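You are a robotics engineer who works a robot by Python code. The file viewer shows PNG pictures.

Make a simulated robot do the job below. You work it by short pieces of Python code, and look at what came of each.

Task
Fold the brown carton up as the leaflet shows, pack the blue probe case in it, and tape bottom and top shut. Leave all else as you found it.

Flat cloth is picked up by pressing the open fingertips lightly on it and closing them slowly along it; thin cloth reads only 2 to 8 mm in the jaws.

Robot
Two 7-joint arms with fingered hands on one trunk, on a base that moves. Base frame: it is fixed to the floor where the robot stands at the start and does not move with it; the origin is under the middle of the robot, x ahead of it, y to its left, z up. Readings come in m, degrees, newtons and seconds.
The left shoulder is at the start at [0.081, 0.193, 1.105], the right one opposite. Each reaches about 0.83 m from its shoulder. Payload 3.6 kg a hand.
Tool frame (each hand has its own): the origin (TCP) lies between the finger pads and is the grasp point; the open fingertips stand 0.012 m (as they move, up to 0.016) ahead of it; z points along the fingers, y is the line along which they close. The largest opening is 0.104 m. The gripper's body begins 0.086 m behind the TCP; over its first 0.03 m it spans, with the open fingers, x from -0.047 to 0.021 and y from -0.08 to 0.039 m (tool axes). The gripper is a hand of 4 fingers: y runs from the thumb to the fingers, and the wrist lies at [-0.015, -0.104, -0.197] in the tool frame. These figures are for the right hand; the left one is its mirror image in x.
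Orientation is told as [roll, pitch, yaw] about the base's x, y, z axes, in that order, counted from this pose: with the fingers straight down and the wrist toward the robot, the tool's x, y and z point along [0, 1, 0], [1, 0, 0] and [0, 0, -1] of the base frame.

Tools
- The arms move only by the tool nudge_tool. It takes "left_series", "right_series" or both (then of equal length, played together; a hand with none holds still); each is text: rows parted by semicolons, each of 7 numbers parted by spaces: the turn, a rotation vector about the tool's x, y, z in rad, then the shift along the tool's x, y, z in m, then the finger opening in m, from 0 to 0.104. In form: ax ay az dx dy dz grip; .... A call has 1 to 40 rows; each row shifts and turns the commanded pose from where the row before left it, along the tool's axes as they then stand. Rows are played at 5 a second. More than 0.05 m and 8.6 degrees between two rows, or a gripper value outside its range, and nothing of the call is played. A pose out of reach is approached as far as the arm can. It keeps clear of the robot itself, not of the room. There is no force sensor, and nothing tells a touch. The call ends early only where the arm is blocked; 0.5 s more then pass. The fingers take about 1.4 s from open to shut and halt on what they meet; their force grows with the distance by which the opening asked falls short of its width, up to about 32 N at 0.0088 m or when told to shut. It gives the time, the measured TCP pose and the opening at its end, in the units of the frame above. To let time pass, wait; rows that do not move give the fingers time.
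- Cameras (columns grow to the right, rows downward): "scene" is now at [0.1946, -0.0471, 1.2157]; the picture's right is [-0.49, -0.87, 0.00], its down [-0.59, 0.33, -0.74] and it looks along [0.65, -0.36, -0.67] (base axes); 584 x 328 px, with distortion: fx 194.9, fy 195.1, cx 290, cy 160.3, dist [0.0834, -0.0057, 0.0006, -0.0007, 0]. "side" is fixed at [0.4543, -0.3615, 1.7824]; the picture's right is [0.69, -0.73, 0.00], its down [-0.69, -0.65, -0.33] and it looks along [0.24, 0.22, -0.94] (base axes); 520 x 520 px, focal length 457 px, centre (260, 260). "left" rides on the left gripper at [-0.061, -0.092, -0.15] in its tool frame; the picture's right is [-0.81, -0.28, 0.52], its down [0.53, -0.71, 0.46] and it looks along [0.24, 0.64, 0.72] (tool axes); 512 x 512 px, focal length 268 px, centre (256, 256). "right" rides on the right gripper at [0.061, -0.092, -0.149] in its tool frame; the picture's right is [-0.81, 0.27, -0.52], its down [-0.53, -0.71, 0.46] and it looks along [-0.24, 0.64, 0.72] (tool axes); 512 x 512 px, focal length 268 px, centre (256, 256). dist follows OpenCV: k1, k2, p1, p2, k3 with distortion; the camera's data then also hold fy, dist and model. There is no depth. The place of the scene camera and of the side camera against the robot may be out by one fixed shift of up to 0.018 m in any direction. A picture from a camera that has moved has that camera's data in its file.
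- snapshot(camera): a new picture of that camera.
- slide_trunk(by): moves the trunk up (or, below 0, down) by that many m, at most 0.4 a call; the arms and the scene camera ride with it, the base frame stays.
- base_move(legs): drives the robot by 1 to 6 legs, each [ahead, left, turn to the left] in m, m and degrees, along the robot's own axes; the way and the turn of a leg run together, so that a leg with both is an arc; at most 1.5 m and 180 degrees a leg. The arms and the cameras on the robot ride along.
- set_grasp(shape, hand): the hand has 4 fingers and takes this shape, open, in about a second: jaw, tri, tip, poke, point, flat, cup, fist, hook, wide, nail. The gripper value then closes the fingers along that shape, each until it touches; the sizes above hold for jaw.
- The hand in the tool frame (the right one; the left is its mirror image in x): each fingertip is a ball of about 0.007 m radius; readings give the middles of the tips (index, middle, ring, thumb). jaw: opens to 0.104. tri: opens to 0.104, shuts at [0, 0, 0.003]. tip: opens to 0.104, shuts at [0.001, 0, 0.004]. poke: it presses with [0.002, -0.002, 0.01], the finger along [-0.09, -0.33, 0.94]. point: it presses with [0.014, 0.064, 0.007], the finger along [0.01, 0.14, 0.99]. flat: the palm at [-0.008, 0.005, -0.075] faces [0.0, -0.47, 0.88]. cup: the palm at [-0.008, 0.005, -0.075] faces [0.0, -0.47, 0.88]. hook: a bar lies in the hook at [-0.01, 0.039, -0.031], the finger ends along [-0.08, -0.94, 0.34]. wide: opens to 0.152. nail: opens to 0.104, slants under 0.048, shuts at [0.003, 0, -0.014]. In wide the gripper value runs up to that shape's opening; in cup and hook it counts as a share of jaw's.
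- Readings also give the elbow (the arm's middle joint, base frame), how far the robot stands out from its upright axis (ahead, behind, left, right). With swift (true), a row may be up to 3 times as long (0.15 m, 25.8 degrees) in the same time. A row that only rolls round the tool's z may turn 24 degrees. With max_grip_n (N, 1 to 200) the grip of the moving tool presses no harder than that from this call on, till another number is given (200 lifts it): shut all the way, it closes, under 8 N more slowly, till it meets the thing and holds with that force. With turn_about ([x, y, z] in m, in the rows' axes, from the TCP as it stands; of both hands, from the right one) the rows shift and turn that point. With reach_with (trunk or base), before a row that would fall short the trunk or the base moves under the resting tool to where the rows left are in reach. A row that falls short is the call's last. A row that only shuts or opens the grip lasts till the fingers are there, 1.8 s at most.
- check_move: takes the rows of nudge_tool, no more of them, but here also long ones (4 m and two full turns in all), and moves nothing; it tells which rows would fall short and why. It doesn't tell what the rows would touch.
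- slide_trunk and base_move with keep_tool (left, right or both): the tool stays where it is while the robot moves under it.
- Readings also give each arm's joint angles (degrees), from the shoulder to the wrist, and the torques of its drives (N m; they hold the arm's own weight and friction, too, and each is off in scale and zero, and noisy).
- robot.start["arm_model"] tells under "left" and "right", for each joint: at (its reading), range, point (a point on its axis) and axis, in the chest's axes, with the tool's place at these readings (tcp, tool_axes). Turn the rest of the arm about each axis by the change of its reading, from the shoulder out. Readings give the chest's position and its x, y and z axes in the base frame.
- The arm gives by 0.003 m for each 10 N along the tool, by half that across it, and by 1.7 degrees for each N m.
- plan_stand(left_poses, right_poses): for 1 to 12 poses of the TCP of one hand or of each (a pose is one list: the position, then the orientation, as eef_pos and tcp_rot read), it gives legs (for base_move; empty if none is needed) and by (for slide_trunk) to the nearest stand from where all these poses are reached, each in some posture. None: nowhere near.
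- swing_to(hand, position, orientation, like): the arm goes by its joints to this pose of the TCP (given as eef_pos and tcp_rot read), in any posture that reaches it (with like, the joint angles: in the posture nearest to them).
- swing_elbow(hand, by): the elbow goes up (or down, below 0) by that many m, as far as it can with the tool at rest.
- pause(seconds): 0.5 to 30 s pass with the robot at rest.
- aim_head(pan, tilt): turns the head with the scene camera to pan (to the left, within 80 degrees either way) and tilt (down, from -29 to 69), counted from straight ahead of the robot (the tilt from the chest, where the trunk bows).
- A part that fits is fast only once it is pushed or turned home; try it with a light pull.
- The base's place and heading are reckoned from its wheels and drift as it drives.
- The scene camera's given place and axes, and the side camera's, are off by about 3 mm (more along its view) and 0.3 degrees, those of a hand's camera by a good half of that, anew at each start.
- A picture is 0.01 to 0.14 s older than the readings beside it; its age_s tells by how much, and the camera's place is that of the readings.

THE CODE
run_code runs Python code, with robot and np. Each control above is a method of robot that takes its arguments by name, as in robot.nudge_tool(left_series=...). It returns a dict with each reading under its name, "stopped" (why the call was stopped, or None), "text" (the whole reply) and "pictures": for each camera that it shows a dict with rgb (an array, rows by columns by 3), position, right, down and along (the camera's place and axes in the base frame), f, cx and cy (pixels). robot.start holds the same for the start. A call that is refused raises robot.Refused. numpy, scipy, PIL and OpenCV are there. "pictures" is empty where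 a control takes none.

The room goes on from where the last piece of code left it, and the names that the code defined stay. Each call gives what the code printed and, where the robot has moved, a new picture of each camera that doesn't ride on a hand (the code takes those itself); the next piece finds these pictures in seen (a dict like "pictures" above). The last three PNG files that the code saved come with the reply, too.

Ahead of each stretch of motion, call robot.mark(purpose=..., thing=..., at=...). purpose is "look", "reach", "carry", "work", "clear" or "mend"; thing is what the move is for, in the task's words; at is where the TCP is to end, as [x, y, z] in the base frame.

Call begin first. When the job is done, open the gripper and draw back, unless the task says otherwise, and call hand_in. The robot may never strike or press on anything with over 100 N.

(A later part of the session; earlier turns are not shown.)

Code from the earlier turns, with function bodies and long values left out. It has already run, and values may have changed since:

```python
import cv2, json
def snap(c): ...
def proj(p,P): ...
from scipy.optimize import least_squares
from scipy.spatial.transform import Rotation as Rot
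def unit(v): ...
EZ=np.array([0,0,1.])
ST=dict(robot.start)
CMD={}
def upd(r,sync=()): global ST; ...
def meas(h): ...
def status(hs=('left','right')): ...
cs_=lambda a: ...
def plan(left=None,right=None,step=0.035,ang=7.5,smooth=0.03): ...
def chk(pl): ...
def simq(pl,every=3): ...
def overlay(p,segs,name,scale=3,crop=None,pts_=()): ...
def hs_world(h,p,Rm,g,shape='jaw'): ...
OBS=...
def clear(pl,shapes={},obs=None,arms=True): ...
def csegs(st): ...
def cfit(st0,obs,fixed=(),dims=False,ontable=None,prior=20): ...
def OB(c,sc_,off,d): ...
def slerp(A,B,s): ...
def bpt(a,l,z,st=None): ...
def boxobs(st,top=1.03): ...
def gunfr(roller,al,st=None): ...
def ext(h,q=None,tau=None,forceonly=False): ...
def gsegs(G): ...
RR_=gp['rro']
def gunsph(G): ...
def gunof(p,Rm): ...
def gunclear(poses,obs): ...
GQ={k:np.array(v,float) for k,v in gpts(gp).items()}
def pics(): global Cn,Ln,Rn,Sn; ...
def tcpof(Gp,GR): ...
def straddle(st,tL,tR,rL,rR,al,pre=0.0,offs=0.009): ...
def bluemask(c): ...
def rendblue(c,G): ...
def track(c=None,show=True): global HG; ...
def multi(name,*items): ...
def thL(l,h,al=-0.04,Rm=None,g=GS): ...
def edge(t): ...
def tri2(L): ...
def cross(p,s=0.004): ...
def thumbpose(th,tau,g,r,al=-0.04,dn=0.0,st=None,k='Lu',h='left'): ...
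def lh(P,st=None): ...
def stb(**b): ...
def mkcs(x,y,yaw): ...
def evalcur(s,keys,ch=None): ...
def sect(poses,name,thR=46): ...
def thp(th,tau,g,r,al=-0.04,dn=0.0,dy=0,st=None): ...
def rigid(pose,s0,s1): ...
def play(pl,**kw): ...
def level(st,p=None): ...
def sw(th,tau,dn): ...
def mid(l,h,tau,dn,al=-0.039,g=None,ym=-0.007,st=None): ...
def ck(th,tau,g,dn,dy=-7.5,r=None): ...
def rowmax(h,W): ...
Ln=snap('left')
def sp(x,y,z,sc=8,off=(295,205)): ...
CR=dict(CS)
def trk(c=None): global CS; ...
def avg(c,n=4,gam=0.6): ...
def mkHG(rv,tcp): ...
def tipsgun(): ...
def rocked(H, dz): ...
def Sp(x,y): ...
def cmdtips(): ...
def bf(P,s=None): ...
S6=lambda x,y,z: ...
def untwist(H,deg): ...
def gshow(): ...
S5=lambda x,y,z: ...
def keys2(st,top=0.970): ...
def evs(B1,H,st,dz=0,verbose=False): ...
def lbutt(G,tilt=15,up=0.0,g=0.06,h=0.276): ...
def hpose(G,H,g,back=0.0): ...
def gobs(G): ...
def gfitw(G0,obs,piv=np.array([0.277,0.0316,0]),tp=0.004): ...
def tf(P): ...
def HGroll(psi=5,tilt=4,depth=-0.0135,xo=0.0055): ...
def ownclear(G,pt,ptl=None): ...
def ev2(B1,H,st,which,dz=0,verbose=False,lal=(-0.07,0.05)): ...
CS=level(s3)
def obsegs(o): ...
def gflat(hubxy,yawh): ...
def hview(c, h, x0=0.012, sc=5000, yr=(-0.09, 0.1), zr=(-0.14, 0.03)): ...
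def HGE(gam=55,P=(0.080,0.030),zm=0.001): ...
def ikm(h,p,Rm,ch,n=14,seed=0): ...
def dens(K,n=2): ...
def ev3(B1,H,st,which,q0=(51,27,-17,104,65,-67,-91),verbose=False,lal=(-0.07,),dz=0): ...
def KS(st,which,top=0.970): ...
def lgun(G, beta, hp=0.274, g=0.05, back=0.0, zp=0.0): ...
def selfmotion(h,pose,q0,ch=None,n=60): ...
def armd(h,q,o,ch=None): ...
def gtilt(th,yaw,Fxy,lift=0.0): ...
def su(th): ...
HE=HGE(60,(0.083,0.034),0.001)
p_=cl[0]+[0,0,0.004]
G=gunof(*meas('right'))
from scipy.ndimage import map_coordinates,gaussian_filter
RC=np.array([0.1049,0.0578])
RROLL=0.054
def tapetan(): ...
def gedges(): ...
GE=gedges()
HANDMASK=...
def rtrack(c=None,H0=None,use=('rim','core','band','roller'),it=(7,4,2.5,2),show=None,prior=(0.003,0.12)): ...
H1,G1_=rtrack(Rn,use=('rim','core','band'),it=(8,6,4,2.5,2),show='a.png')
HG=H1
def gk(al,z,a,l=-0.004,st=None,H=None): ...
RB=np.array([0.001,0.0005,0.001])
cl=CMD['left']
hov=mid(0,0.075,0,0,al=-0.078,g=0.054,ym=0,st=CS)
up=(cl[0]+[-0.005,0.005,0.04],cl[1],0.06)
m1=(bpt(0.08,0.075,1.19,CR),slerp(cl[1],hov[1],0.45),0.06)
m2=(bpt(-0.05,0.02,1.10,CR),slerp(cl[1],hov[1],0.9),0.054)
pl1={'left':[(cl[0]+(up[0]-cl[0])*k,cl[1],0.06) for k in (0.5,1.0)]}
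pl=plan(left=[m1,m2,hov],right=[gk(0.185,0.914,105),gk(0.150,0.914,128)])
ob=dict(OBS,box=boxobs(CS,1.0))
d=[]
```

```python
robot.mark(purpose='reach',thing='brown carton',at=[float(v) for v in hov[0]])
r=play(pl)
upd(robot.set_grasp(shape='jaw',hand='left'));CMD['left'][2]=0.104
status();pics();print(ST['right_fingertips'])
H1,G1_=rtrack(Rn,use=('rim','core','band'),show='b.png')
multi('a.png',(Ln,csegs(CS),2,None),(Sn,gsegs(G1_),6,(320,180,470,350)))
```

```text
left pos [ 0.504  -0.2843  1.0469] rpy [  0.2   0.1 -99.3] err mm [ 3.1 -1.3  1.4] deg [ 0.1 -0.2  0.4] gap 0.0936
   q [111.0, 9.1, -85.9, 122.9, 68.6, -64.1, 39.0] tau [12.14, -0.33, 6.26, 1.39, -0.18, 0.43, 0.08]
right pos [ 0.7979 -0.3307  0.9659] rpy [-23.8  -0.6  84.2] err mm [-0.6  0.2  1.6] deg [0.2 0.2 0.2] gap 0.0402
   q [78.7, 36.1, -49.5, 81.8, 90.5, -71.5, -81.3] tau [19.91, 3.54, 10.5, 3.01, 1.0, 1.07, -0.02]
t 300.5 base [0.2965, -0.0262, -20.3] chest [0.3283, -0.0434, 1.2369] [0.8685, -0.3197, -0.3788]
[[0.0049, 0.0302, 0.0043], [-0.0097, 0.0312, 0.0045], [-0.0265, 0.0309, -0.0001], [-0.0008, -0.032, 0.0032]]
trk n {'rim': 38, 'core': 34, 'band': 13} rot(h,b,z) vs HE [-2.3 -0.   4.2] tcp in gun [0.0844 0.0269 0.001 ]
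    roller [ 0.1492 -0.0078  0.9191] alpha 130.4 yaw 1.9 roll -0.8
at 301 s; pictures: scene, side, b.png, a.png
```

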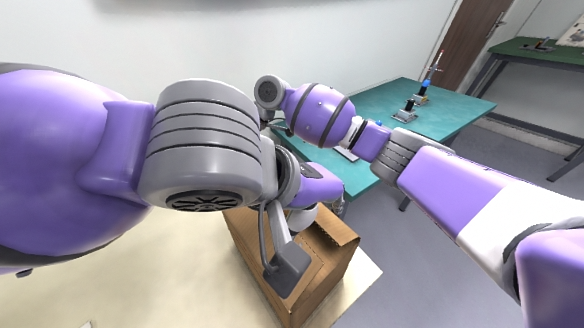

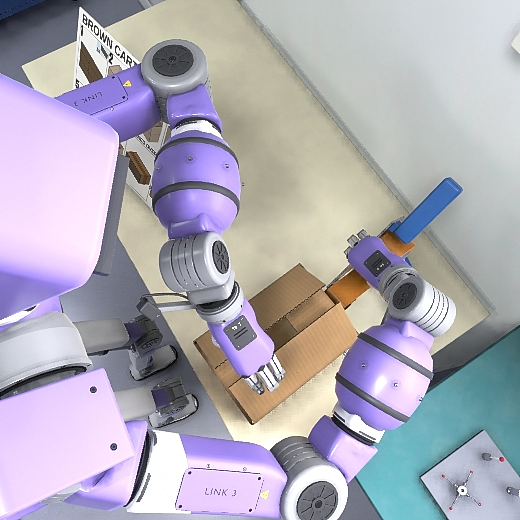

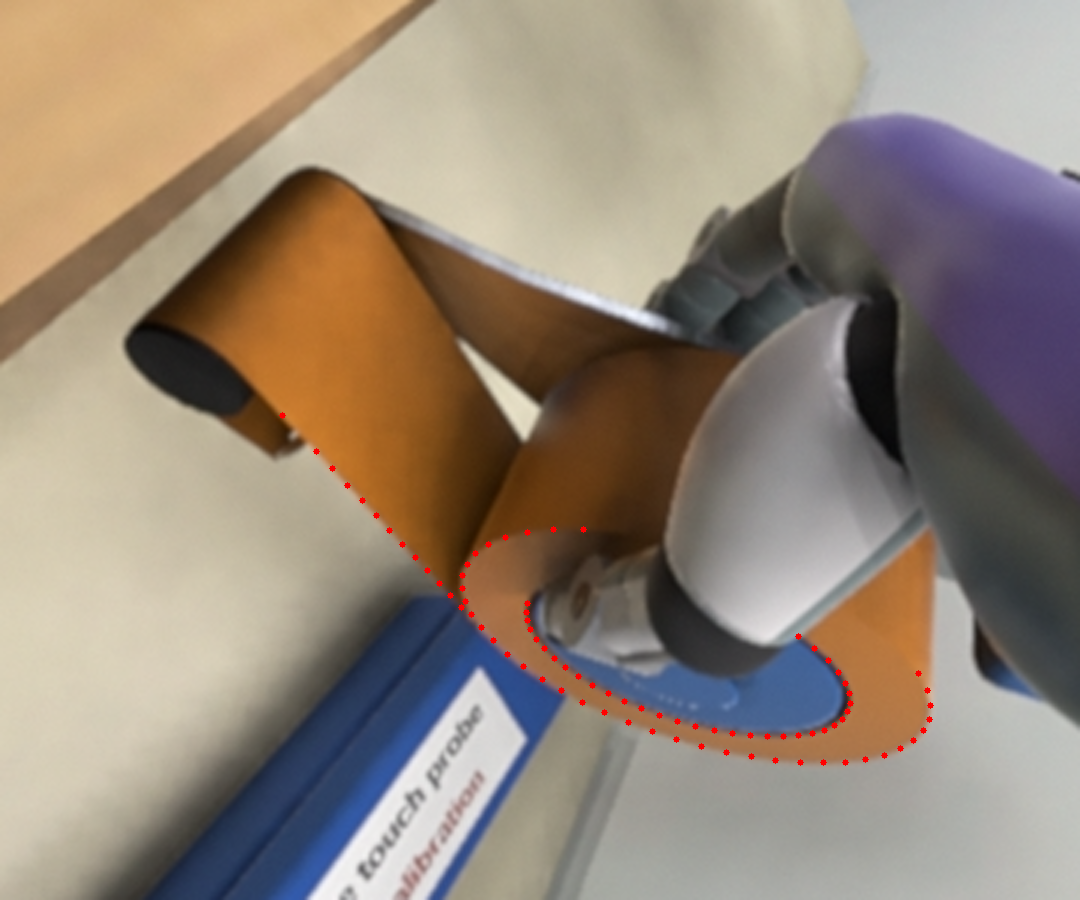

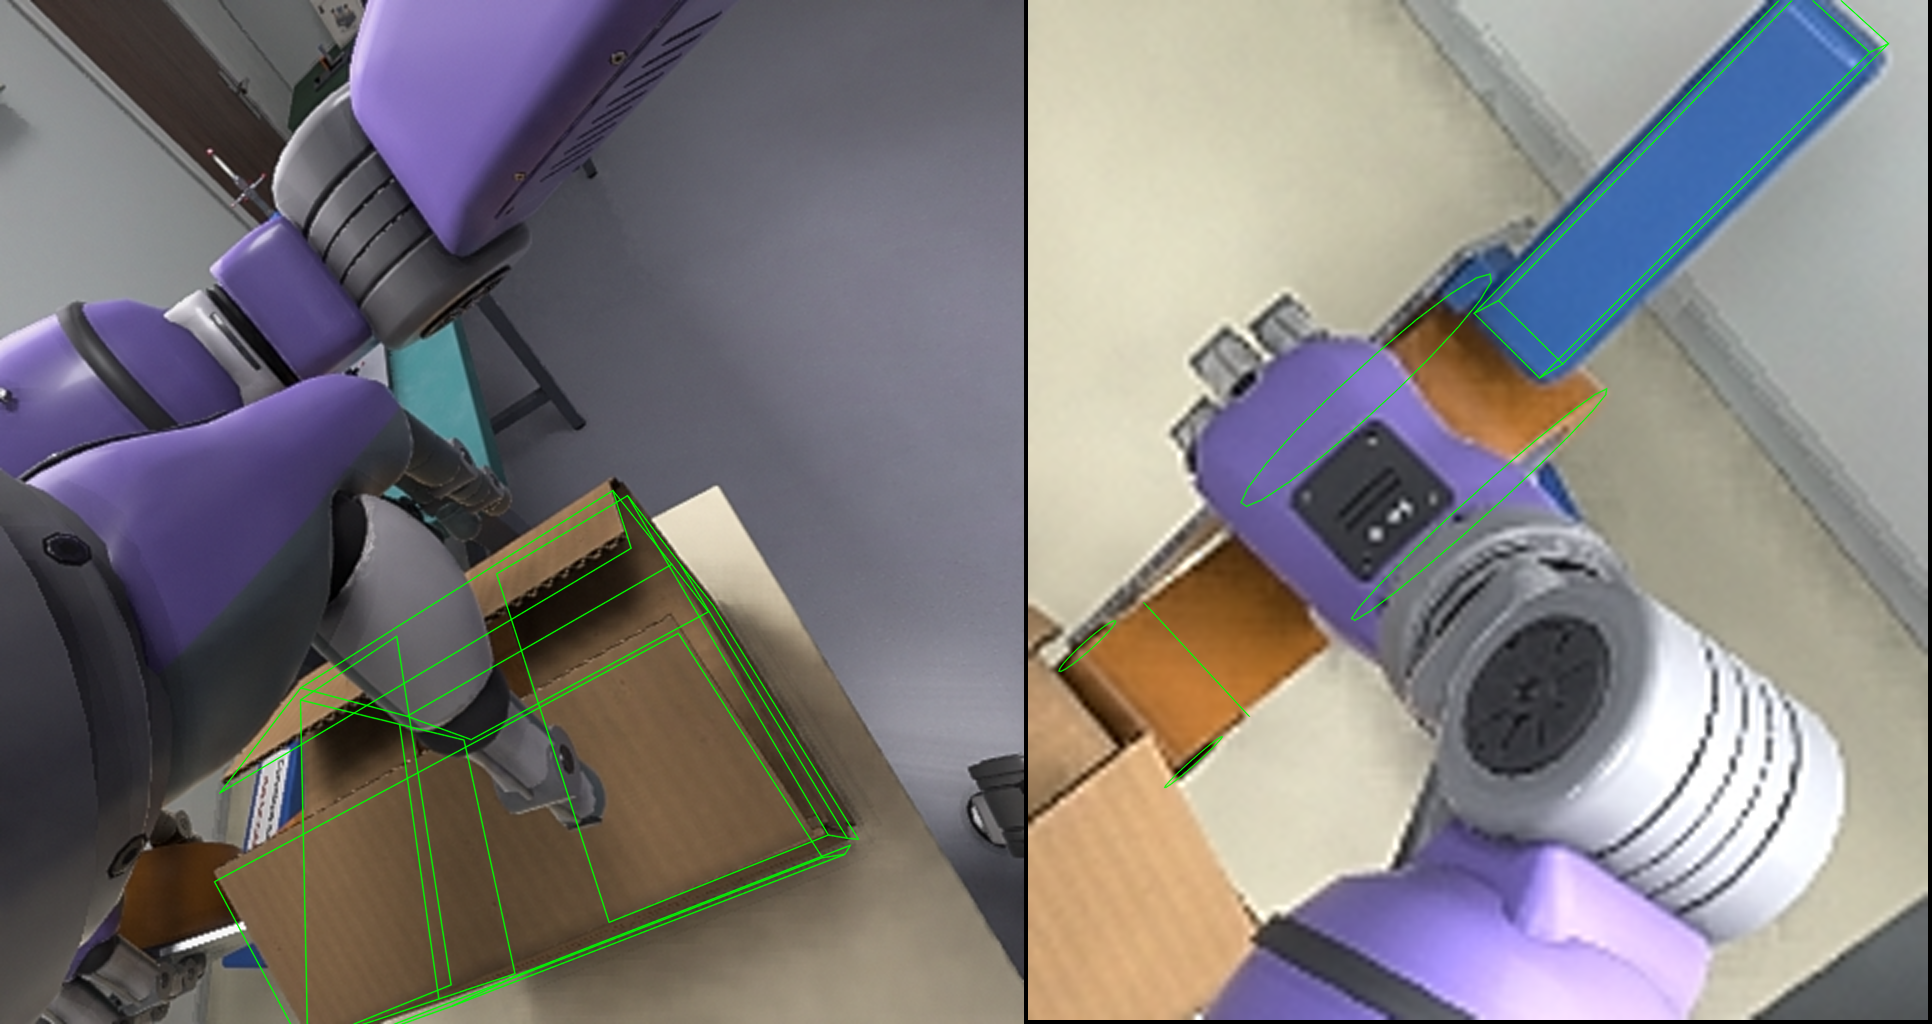

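```python
oL=OB(Ln,2,(0,0),dict(Ru0=(622,540),Lu1=(672,617),Luh1=(812,838),Ruh0=(611,486),Lu0=(217,875),Ru1=(224,780)))
CL=cfit(CS,oL,ontable=0.9155);print(bf(CL['p']));CL=level(CL)
H1,G1_=rtrack(Rn,H0=H1)
R_start=Rn
```

```text
p [ 0.5769 -0.3012  0.9137] loc [-0.0187 -0.0434  0.9137] rpy [ 0.1  0.1 -9.5] phi 90.2 {'Ru': -52.4, 'Rd': -4.2, 'Fu': -88.0, 'Fd': -0.2, 'Lu': -51.8, 'Ld': -2.6, 'Nu': -88.0, 'Nd': 0.5}
res px [('Ru0', 1.8), ('Lu1', 2.6)] rms 1.54 lowest 0.7777
[ 0.0015 -0.0109  0.9137]
trk n {'rim': 37, 'core': 34, 'band': 13, 'roller': 9} rot(h,b,z) vs HE [-2.  -0.2  5.3] tcp in gun [0.0841 0.0285 0.0017]
    roller [ 0.1474 -0.0088  0.9217] alpha 131.4 yaw 2.2 roll -0.8
at 301 s; pictures: none, as the robot has not moved
```

```python
AL=-0.079
S_=lambda h,dn=0,g=0.054:mid(0,h,0,dn,al=AL,g=g,ym=0,st=CL)
rows=[S_(0.072,0,0.085),S_(0.068,0,0.066),S_(0.063),S_(0.057)]+[S_(h) for h in (0.05,0.043,0.036,0.029,0.022,0.016)]
robot.mark(purpose='work',thing='brown carton',at=[float(v) for v in S_(0.0098,0.0085)[0]])
r=play({'left':rows});status(('left',));pics();print(ext('left',forceonly=True),ST['left_fingertips'])
CLc=dict(CL,b=dict(CL['b'],Lu=-84,Ru=-84))
multi('a.png',(Ln,csegs(CLc),2,(60,200,512,512)),(Sn,[],4,(180,230,380,440)))
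```

```text
left pos [ 0.4999 -0.2905  0.989 ] rpy [  0.   -0.1 -99.4] err mm [ 0.9 -2.3  2.5] deg [-0.1  0.   0.1] gap 0.049
   q [104.8, 8.3, -92.8, 121.4, 58.8, -60.5, 39.9] tau [10.33, 0.04, 2.95, 2.1, 0.22, -0.35, -0.02]
t 303.0 base [0.2965, -0.0262, -20.3] chest [0.328, -0.0431, 1.2373] [0.8688, -0.3198, -0.3781]
[-0.   -0.65  7.21] [[-0.0063, 0.0307, 0.004], [0.0115, 0.033, 0.0042], [0.0272, 0.0342, -0.0006], [0.0001, -0.0312, 0.0034]]
at 303 s; pictures: scene, side, a.png
```

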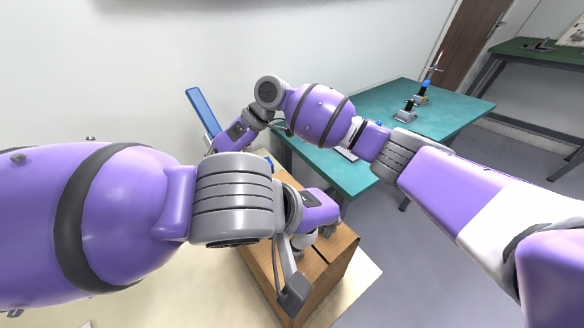

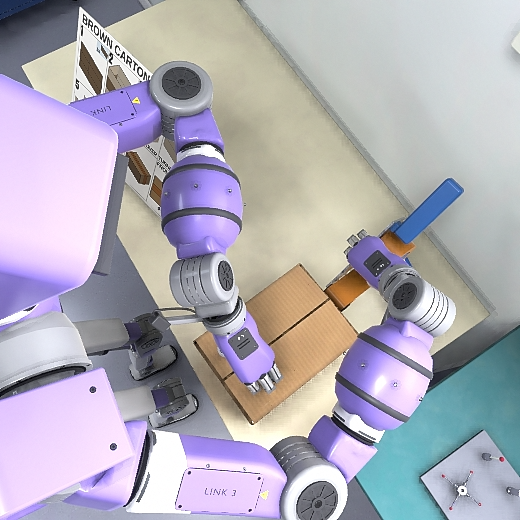

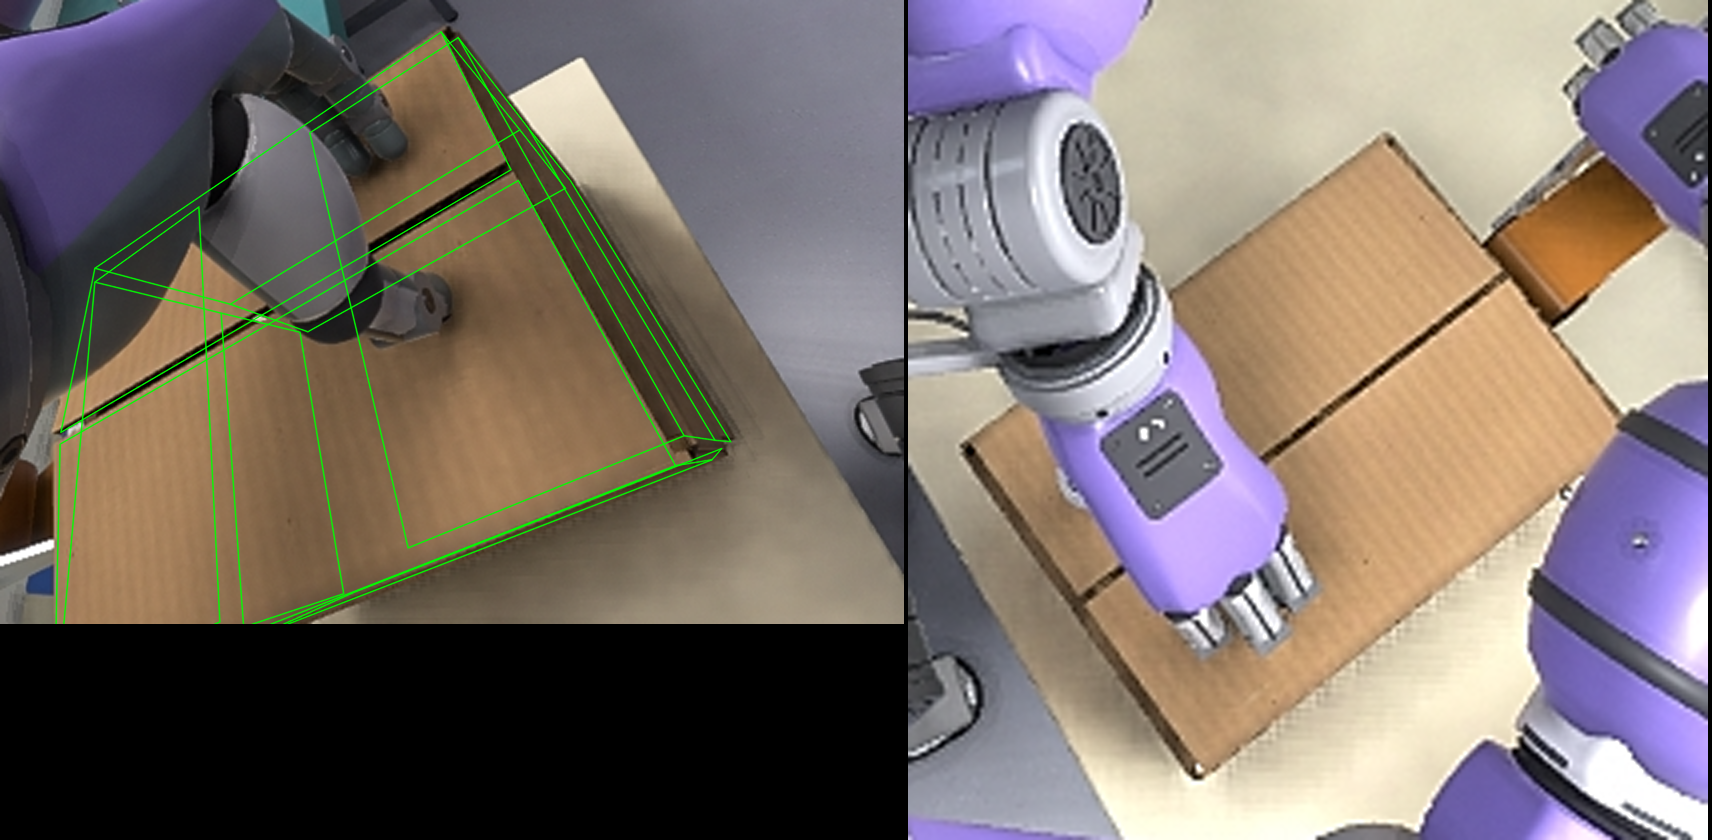

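```python
HG=H1;RB=np.array([0.0005,0.0,-0.001])
F0r=ext('right',forceonly=True);print('free',F0r)
Lr=[S_(0.012),S_(0.0098,0.002),S_(0.0098,0.005),S_(0.0098,0.0085)]
Rr_=[gk(0.146,0.919,132.5,-0.007),gk(0.144,0.916,134,-0.006),gk(0.141,0.914,135,-0.006),gk(0.138,0.914,135,-0.006),gk(0.135,0.914,135,-0.006),gk(0.131,0.914,135,-0.006),gk(0.127,0.914,135,-0.006)]
Lr+=[Lr[-1]]*(len(Rr_)-len(Lr))
robot.mark(purpose='work',thing='tape gun',at=[float(v) for v in Rr_[-1][0]])
r=play({'left':Lr,'right':Rr_})
def rep(show='b.png',use=('rim','core','band','roller')):
    global H1,G1_
    pics();R_=CR['R'].T
    print('F left',(R_@ext('left',forceonly=True)).round(1),'right',(R_@ext('right',forceonly=True)).round(1),'err mm L',(R_@(meas('left')[0]-CMD['left'][0])*1000).round(1),'R',(R_@(meas('right')[0]-CMD['right'][0])*1000).round(1),'gap',ST['right_finger_gap'],'t',ST['t'])
    H1,G1_=rtrack(Rn,H0=H1,use=use,it=(10,7,4,2.5,2),show=show)
rep()
multi('a.png',(Ln,[],2,(60,200,512,512)),(Sn,[],4,(180,200,420,440)))
```

```text
free [-0.37  0.32 -4.51]
F left [ 0.4  1.1 18.8] right [ 9.   0.6 -4. ] err mm L [ 1.7 -3.7  8.8] R [ 2.9 -0.7 -1.2] gap 0.0399 t 304.7
trk n {'rim': 38, 'core': 27, 'band': 14, 'roller': 8} rot(h,b,z) vs HE [-2.3 -0.9 -2.4] tcp in gun [ 0.0822  0.0271 -0.0007]
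    roller [ 0.1393 -0.0048  0.9014] alpha 126.7 yaw 0.1 roll -0.5
at 305 s; pictures: scene, side, b.png, a.png
```

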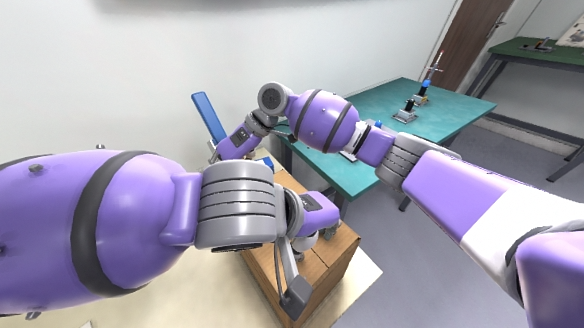

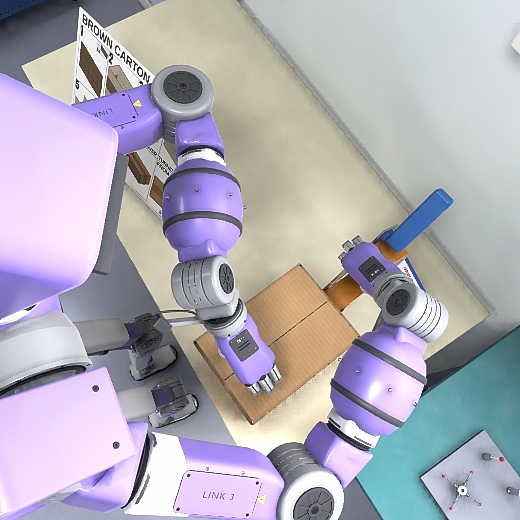

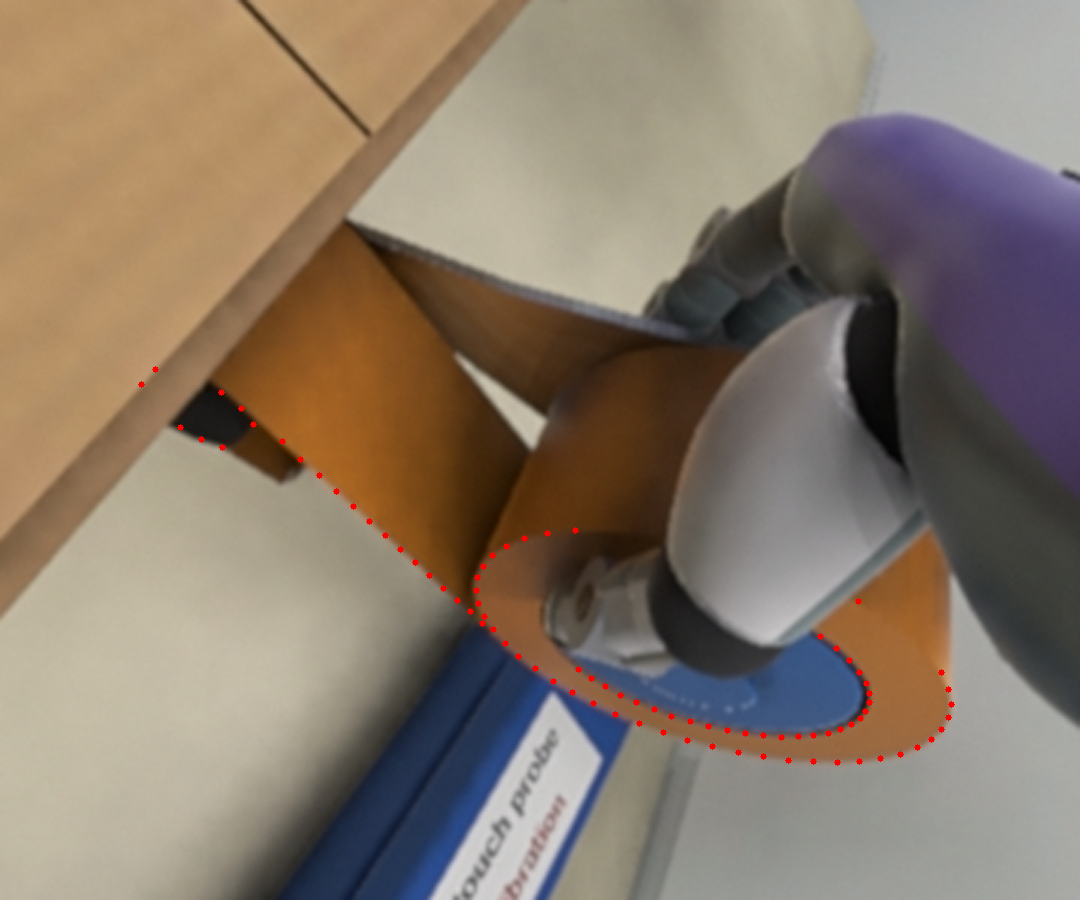

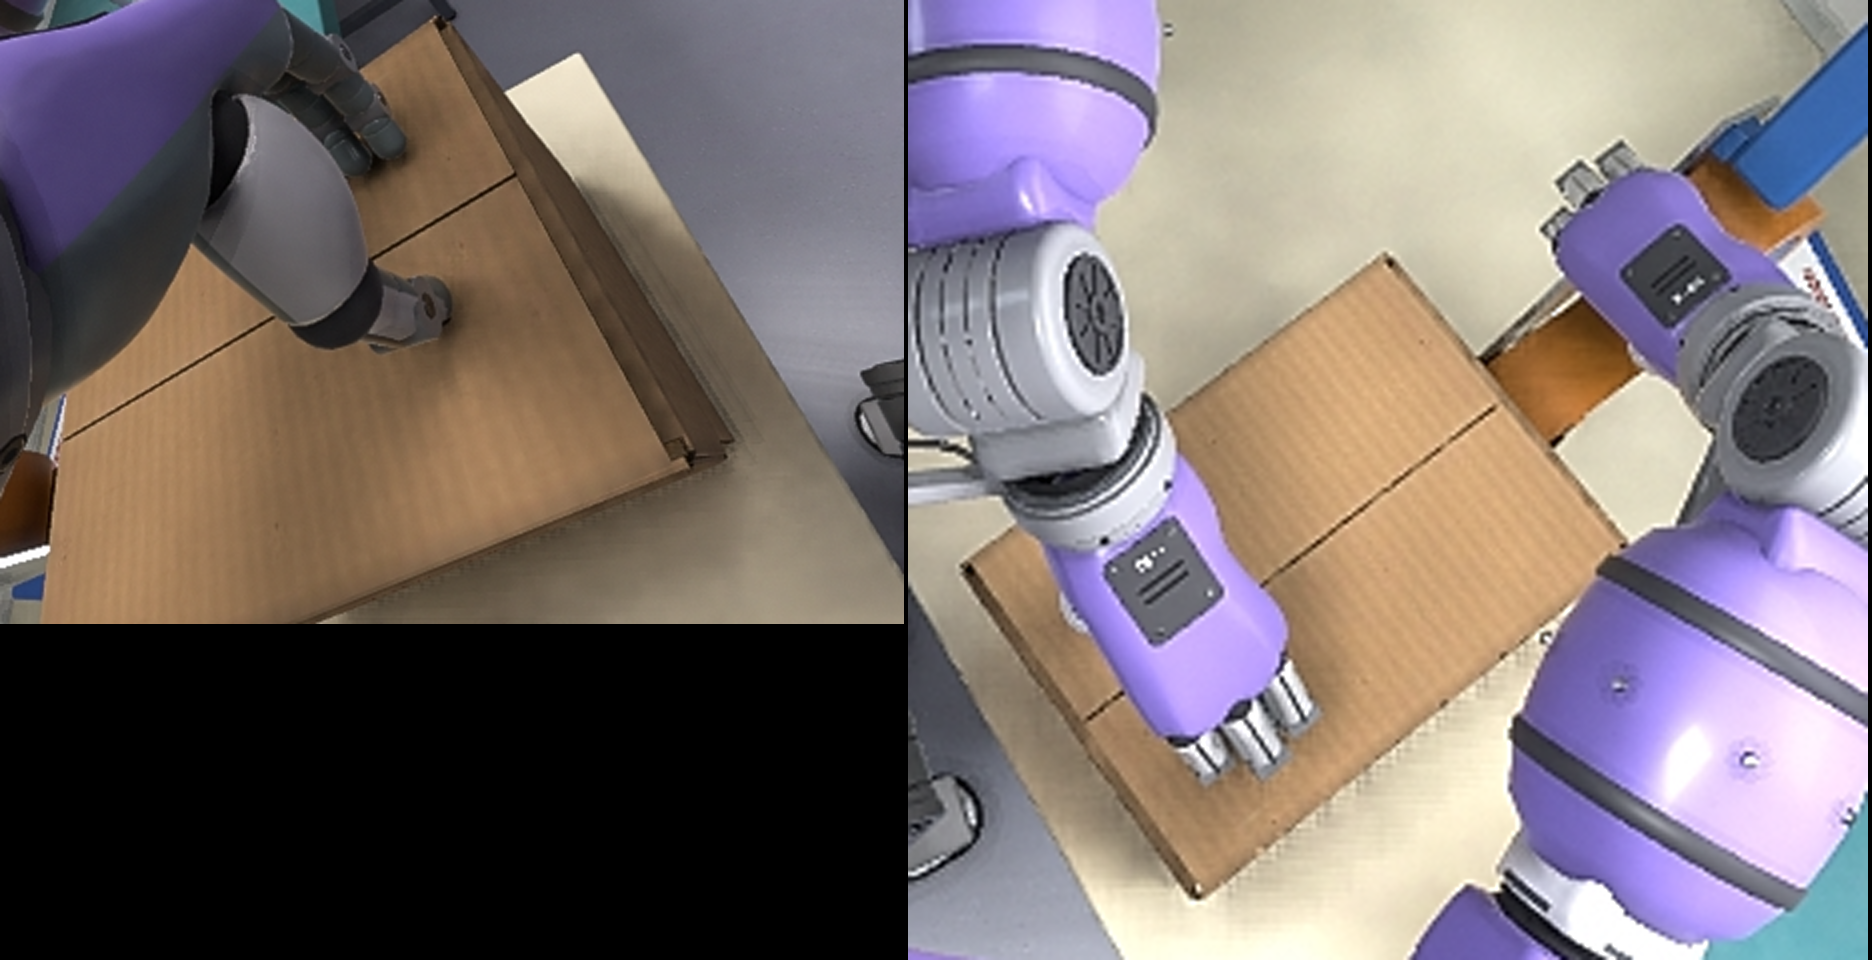

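```python
HG0=dict(HG)
Rr_=[gk(0.127,z,135,-0.006) for z in (0.920,0.927,0.934)]
robot.mark(purpose='work',thing='tape gun',at=[float(v) for v in Rr_[-1][0]])
r=play({'right':Rr_});rep()
multi('a.png',(Rn,[],6,(60,200,200,340)),(Sn,[],8,(300,250,400,350)))
```

```text
F left [-0.2  2.2 19.9] right [ 8.3  0.6 -5.2] err mm L [ 1.3 -3.7  8.9] R [ 0.3 -0.2 -1. ] gap 0.0399 t 305.6
trk n {'rim': 40, 'core': 27, 'band': 13, 'roller': 8} rot(h,b,z) vs HE [-2.1 -0.8 -3.4] tcp in gun [0.0828 0.0294 0.0005]
    roller [ 0.1354 -0.0056  0.9211] alpha 125.6 yaw 0.3 roll -0.3
at 306 s; pictures: scene, side, b.png, a.png
```

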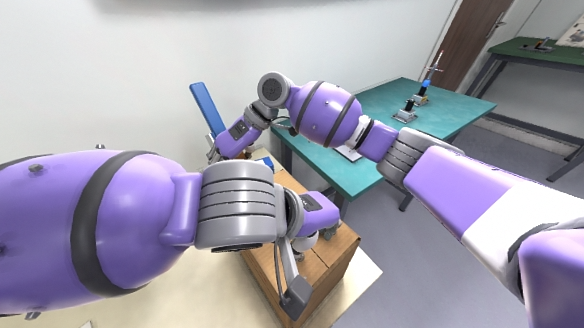

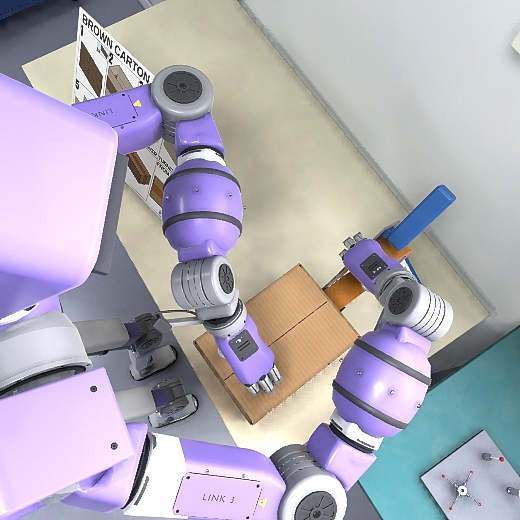

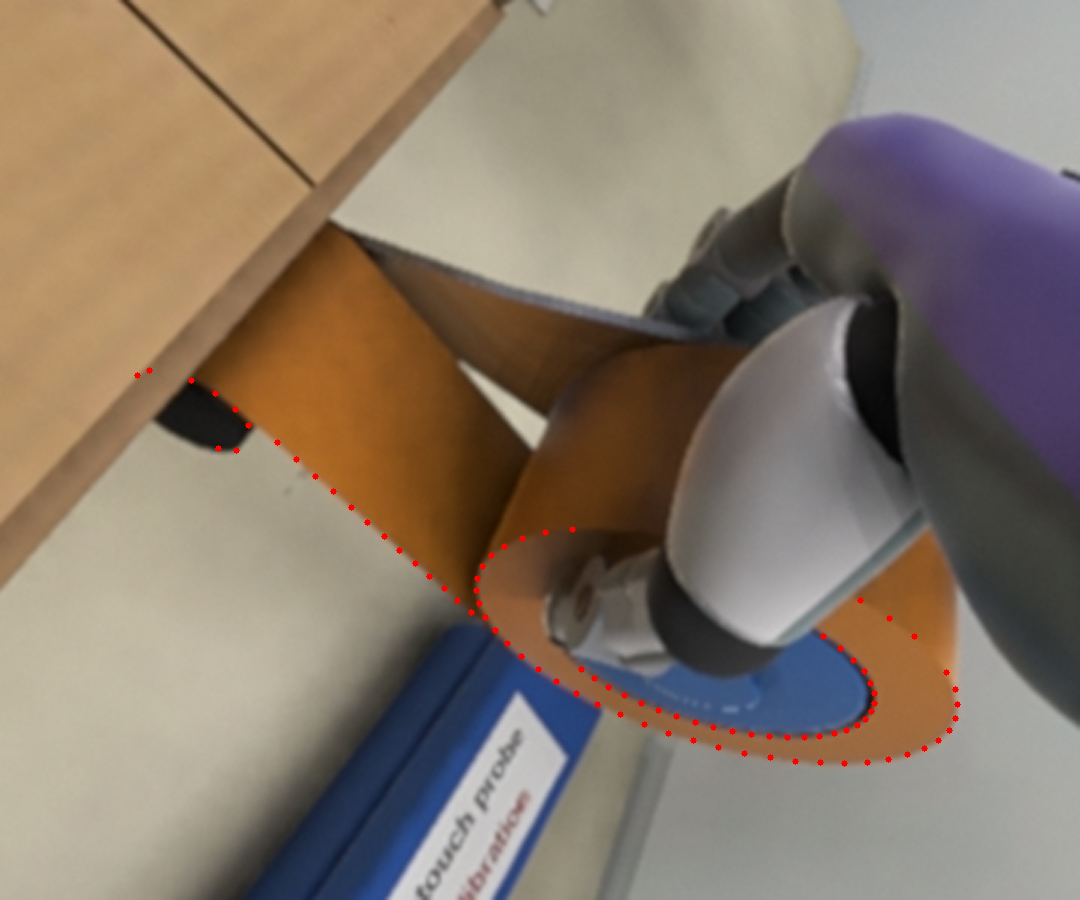

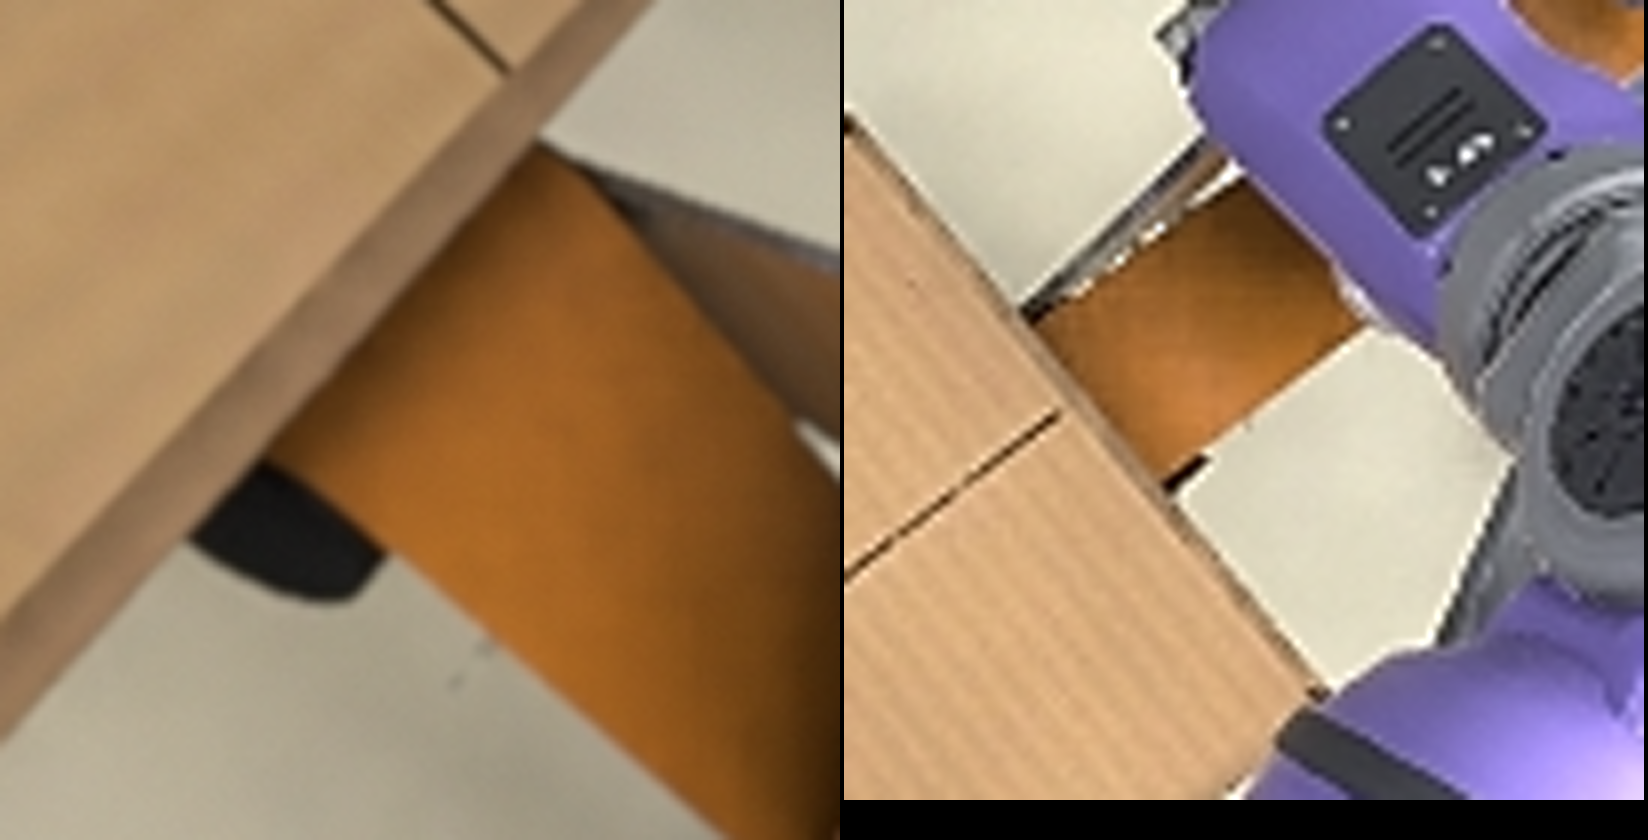

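```python
GP_=dict(piv=np.array([0.083,0.029,0.0005]),rh=-2.1,rb=-0.6,d0=1.8,K=3.3,com=(0.135,0.04),ch=0.00022,cv=0.0004,bias=np.array([0.0015,0.0,0.0]))
def gc(al,z,a,Fa=0.0,Fz=0.0,l=-0.006,st=None,info=False):
    # right-hand command that puts the roller at (al,l,z), gun at angle a, under force (Fa,Fz) on the roller
    st=st or CR;q=GP_;Gp,GR=gunfr(bpt(al,l,z,st),a,st);ax0=st['R'][:,0];pv=Gp+GR@q['piv']
    dr=Gp-pv;dc=Gp+GR@[*q['com'],0]-pv
    M=dr[2]*Fa-(dr@ax0)*Fz+(dc@ax0)*4.4;de=q['d0']+np.degrees(M/q['K'])
    HRm=HE['R']@Rot.from_rotvec(np.radians([q['rh'],q['rb'],de])).as_matrix();Rm=GR@HRm.T
    p=pv-ax0*Fa*q['ch']-EZ*(Fz-4.4)*q['cv']+st['R']@q['bias']
    if info: print('M %.2f de %.1f'%(M,de))
    return (p,Rm,0.0)
t_=gc(0.1354,0.9211,125.6,8.3,-0.8,info=True);c=CMD['right']
print(CR['R'].T@(t_[0]-c[0]),np.degrees(Rot.from_matrix(t_[1]@c[1].T).as_rotvec()))
```

```text
M -0.31 de -3.5
[-0.0002 -0.0013  0.0015] [ 0.184  -0.6815 -0.0918]
at 306 s; pictures: none, as the robot has not moved
```

```python
ce=(0.1202,0.9660);re=0.0152
keys=[(0.1354,z,125,8.0,-0.8) for z in (0.930,0.940,0.950,0.959,0.966)]
for nu,a in ((15,120),(30,115),(45,110),(60,105),(75,100),(90,96)):
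    c_,s_=cs_(nu);N=7.5 if nu<50 else 7
    keys.append((ce[0]+re*c_,ce[1]+(re+0.001)*s_,a,N*c_+0.8*s_,N*s_-0.8*c_))
keys+=[(0.113,0.9822,93,0.8,8),(0.105,0.9822,91,0.8,8)]
rows=[gc(*k) for k in keys]
pl={'right':rows};clear(pl,obs=dict(OBS,box=boxobs(CS,0.97)));simq(pl,3);ok=chk(pl)
```

```text
clear ('l', 'r') 0.048 row 12 sphere (19, 24)
right 0 [ 0.78  -0.33   0.983] e 0.000 m 43 [ 79.  39. -49.  87.  92. -72. -75.] el [ 0.43 -0.48  1.11] wr [ 0.71 -0.43  1.17]
right 3 [ 0.78  -0.33   1.012] e 0.000 m 42 [ 83.  40. -51.  88.  94. -73. -73.] el [ 0.43 -0.48  1.12] wr [ 0.71 -0.43  1.2 ]
right 6 [ 0.768 -0.328  1.038] e 0.000 m 42 [ 79.  48. -48. 102.  91. -62. -73.] el [ 0.39 -0.5   1.12] wr [ 0.65 -0.42  1.21]
right 9 [ 0.742 -0.323  1.057] e 0.000 m 24 [ 66.  59. -43. 120.  82. -42. -76.] el [ 0.32 -0.52  1.12] wr [ 0.58 -0.41  1.18]
right 12 [ 0.711 -0.318  1.063] e 0.000 m 14 [ 55.  68. -40. 130.  75. -27. -76.] el [ 0.27 -0.53  1.13] wr [ 0.53 -0.4   1.16]
check 13 rows: every row is in reach
right fingertips at the last pose, as now bent (base frame): [[0.715, -0.288, 1.057], [0.722, -0.288, 1.073], [0.725, -0.289, 1.089], [0.709, -0.35, 1.063]]
at 306 s; pictures: scene, side
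```

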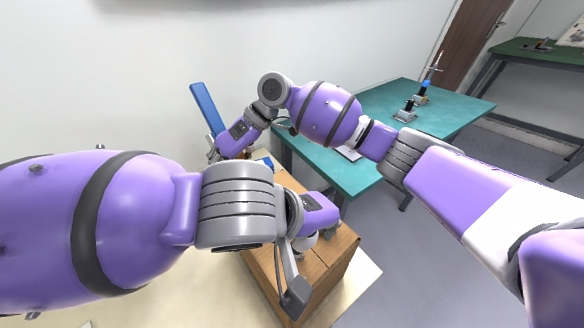

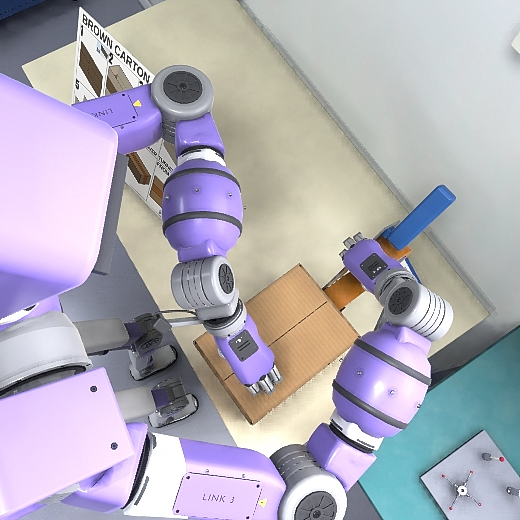

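```python
def fine(keys,k0,n=2):
    out=[];K=[k0]+list(keys)
    for a,b in zip(K,K[1:]):
        for i in range(1,n+1): out.append(tuple(np.array(a)+(np.array(b)-np.array(a))*i/n))
    return out
rows=[gc(*k) for k in keys[:5]]+[gc(*k) for k in fine(keys[5:8],keys[4])]
robot.mark(purpose='work',thing='tape',at=[float(v) for v in gc(*keys[-1])[0]])
r=play({'right':rows});rep();print(keys[7])
multi('a.png',(Ln,[],3,(40,330,260,512)),(Sn,[],6,(280,240,400,360)))
```

```text
F left [ 1.2  0.7 18.5] right [-0.1  0.9 -4.9] err mm L [ 1.6 -3.6  8.8] R [-1.3  1.2  0.6] gap 0.0399 t 308.3
trk n {'rim': 17, 'core': 14, 'band': 2, 'roller': 2} rot(h,b,z) vs HE [-3.3  0.6 -3.4] tcp in gun [0.0801 0.0302 0.0036]
    roller [ 0.1356 -0.0053  0.9764] alpha 104.9 yaw -1.6 roll 0.9
(np.float64(0.13094802307403552), np.float64(0.9774551298552221), 110, np.float64(5.868986283848344), np.float64(4.737615433949868))
at 308 s; pictures: scene, side, b.png, a.png
```

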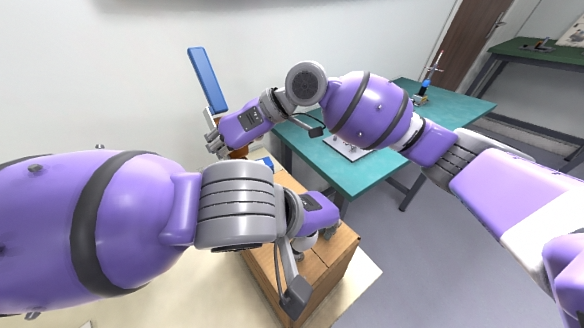

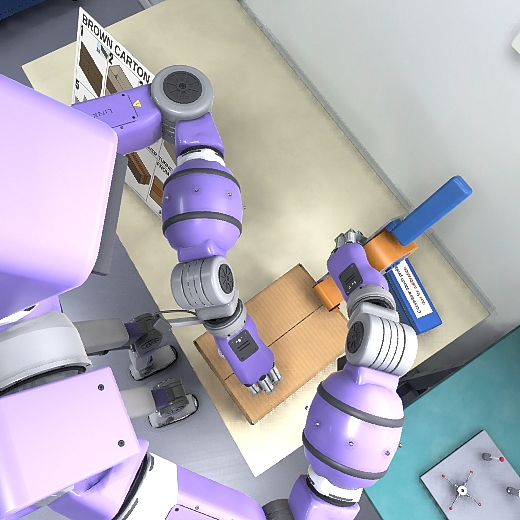

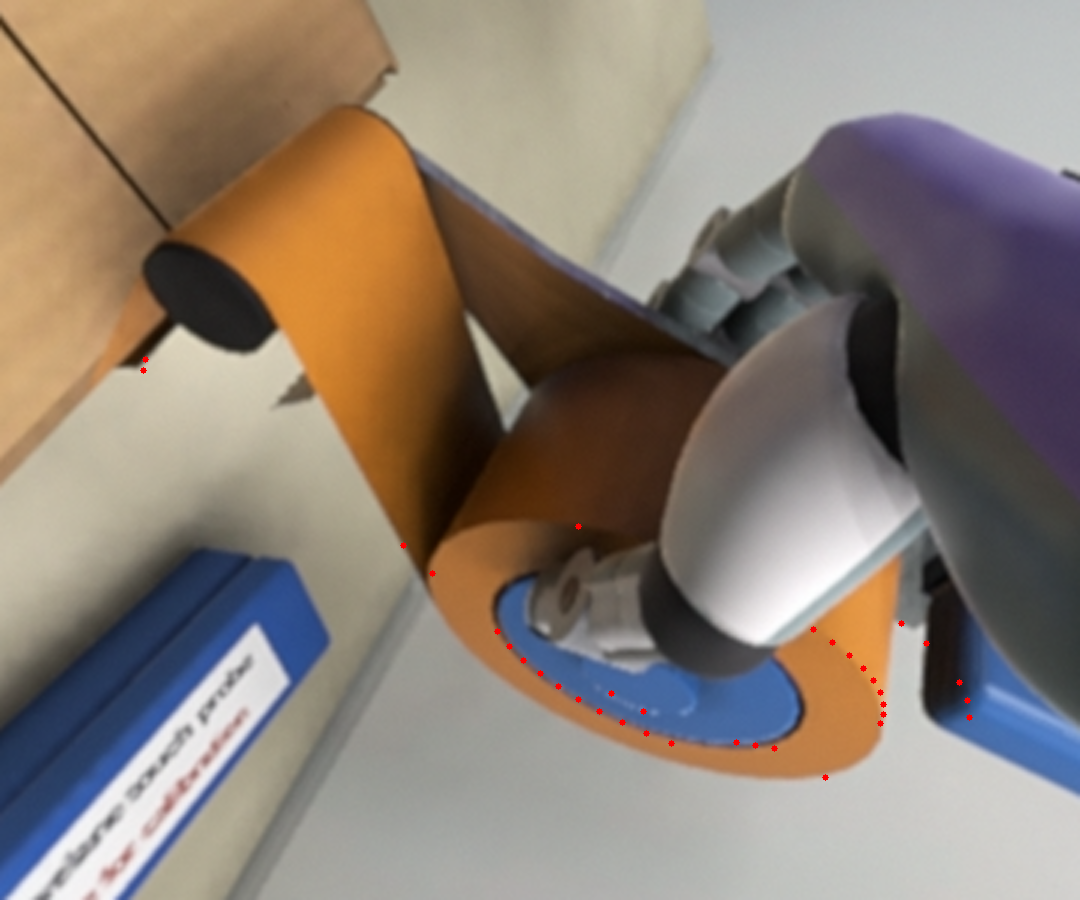

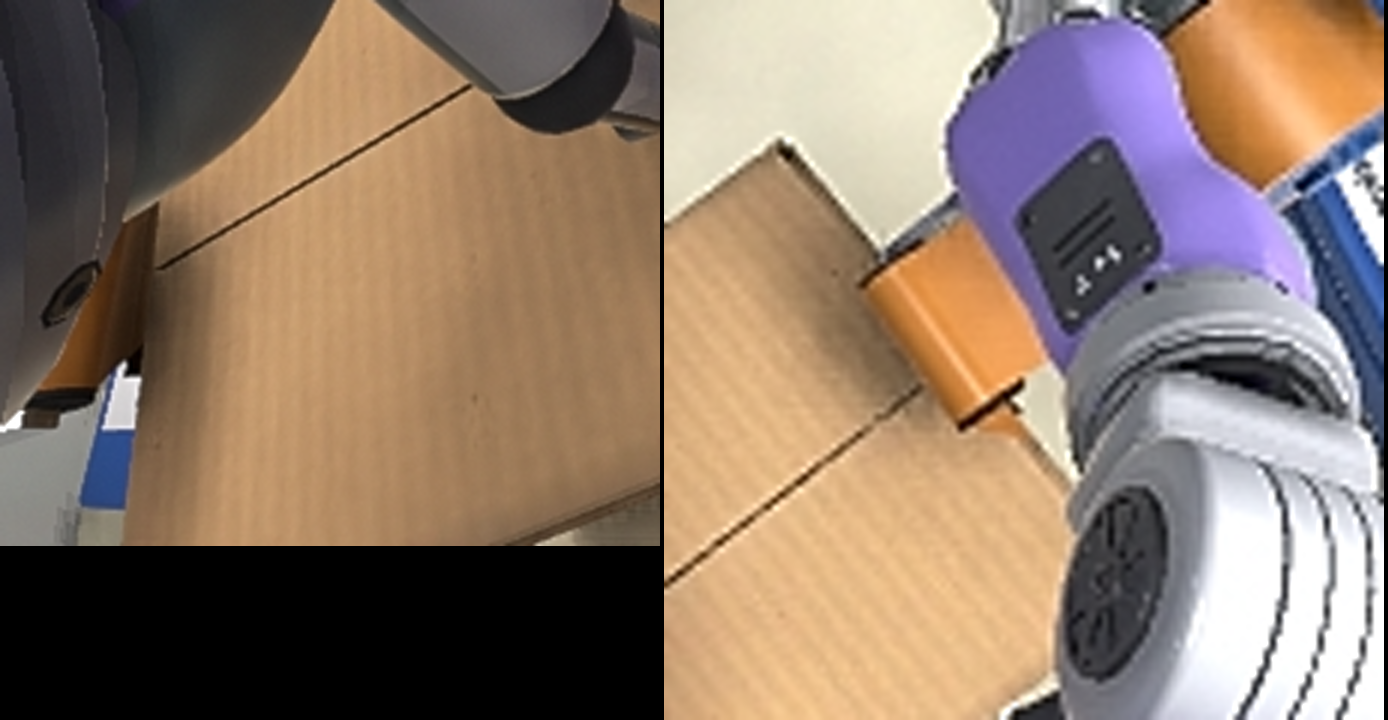

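```python
def mkH(rz,piv=(0.083,0.029,0.0005),rh=-2.1,rb=-0.6):
    Rm=HE['R']@Rot.from_rotvec(np.radians([rh,rb,rz])).as_matrix();return dict(R=Rm,p=-Rm@np.array(piv))
def roller_px(c):
    im=np.asarray(c['rgb']).astype(float);m=((im.max(-1)<55)&((im.max(-1)-im.min(-1))<16)).astype(np.uint8);m[:,200:]=0;m[:180]=0;m[360:]=0;m[:,:50]=0
    n,lab,stt,cen=cv2.connectedComponentsWithStats(m);j=1+stt[1:,4].argmax() if n>1 else None
    return (cen[j]+0.5,stt[j,4]) if j else (None,0)
def rz_guess(c):
    uv,A=roller_px(c)
    if A<250:return None
    pr,Rr=meas('right');rz=np.arange(-30,50,1.0);d=[np.linalg.norm(proj(c,pr+Rr@(h['p']+h['R']@GQ['ro_t']))[0]-uv) for h in map(mkH,rz)]
    return rz[np.argmin(d)]
rz=rz_guess(Rn);print(roller_px(Rn),rz)
H1,G1_=rtrack(Rn,H0=mkH(rz),it=(12,9,6,4,2.5,2),show='b.png')
multi('a.png',(Rn,[],7,(50,160,190,300)),(Sn,gsegs(G1_),5,(290,160,490,340)))
```

```text
(array([109.1317, 249.5023]), np.int32(858)) 21.0
trk n {'rim': 41, 'core': 36, 'band': 14, 'roller': 9} rot(h,b,z) vs HE [-4.   3.  16.9] tcp in gun [0.0826 0.0285 0.0031]
    roller [ 0.1145 -0.0014  0.9951] alpha 125.2 yaw -3.2 roll 2.1
at 308 s; pictures: b.png, a.png
```

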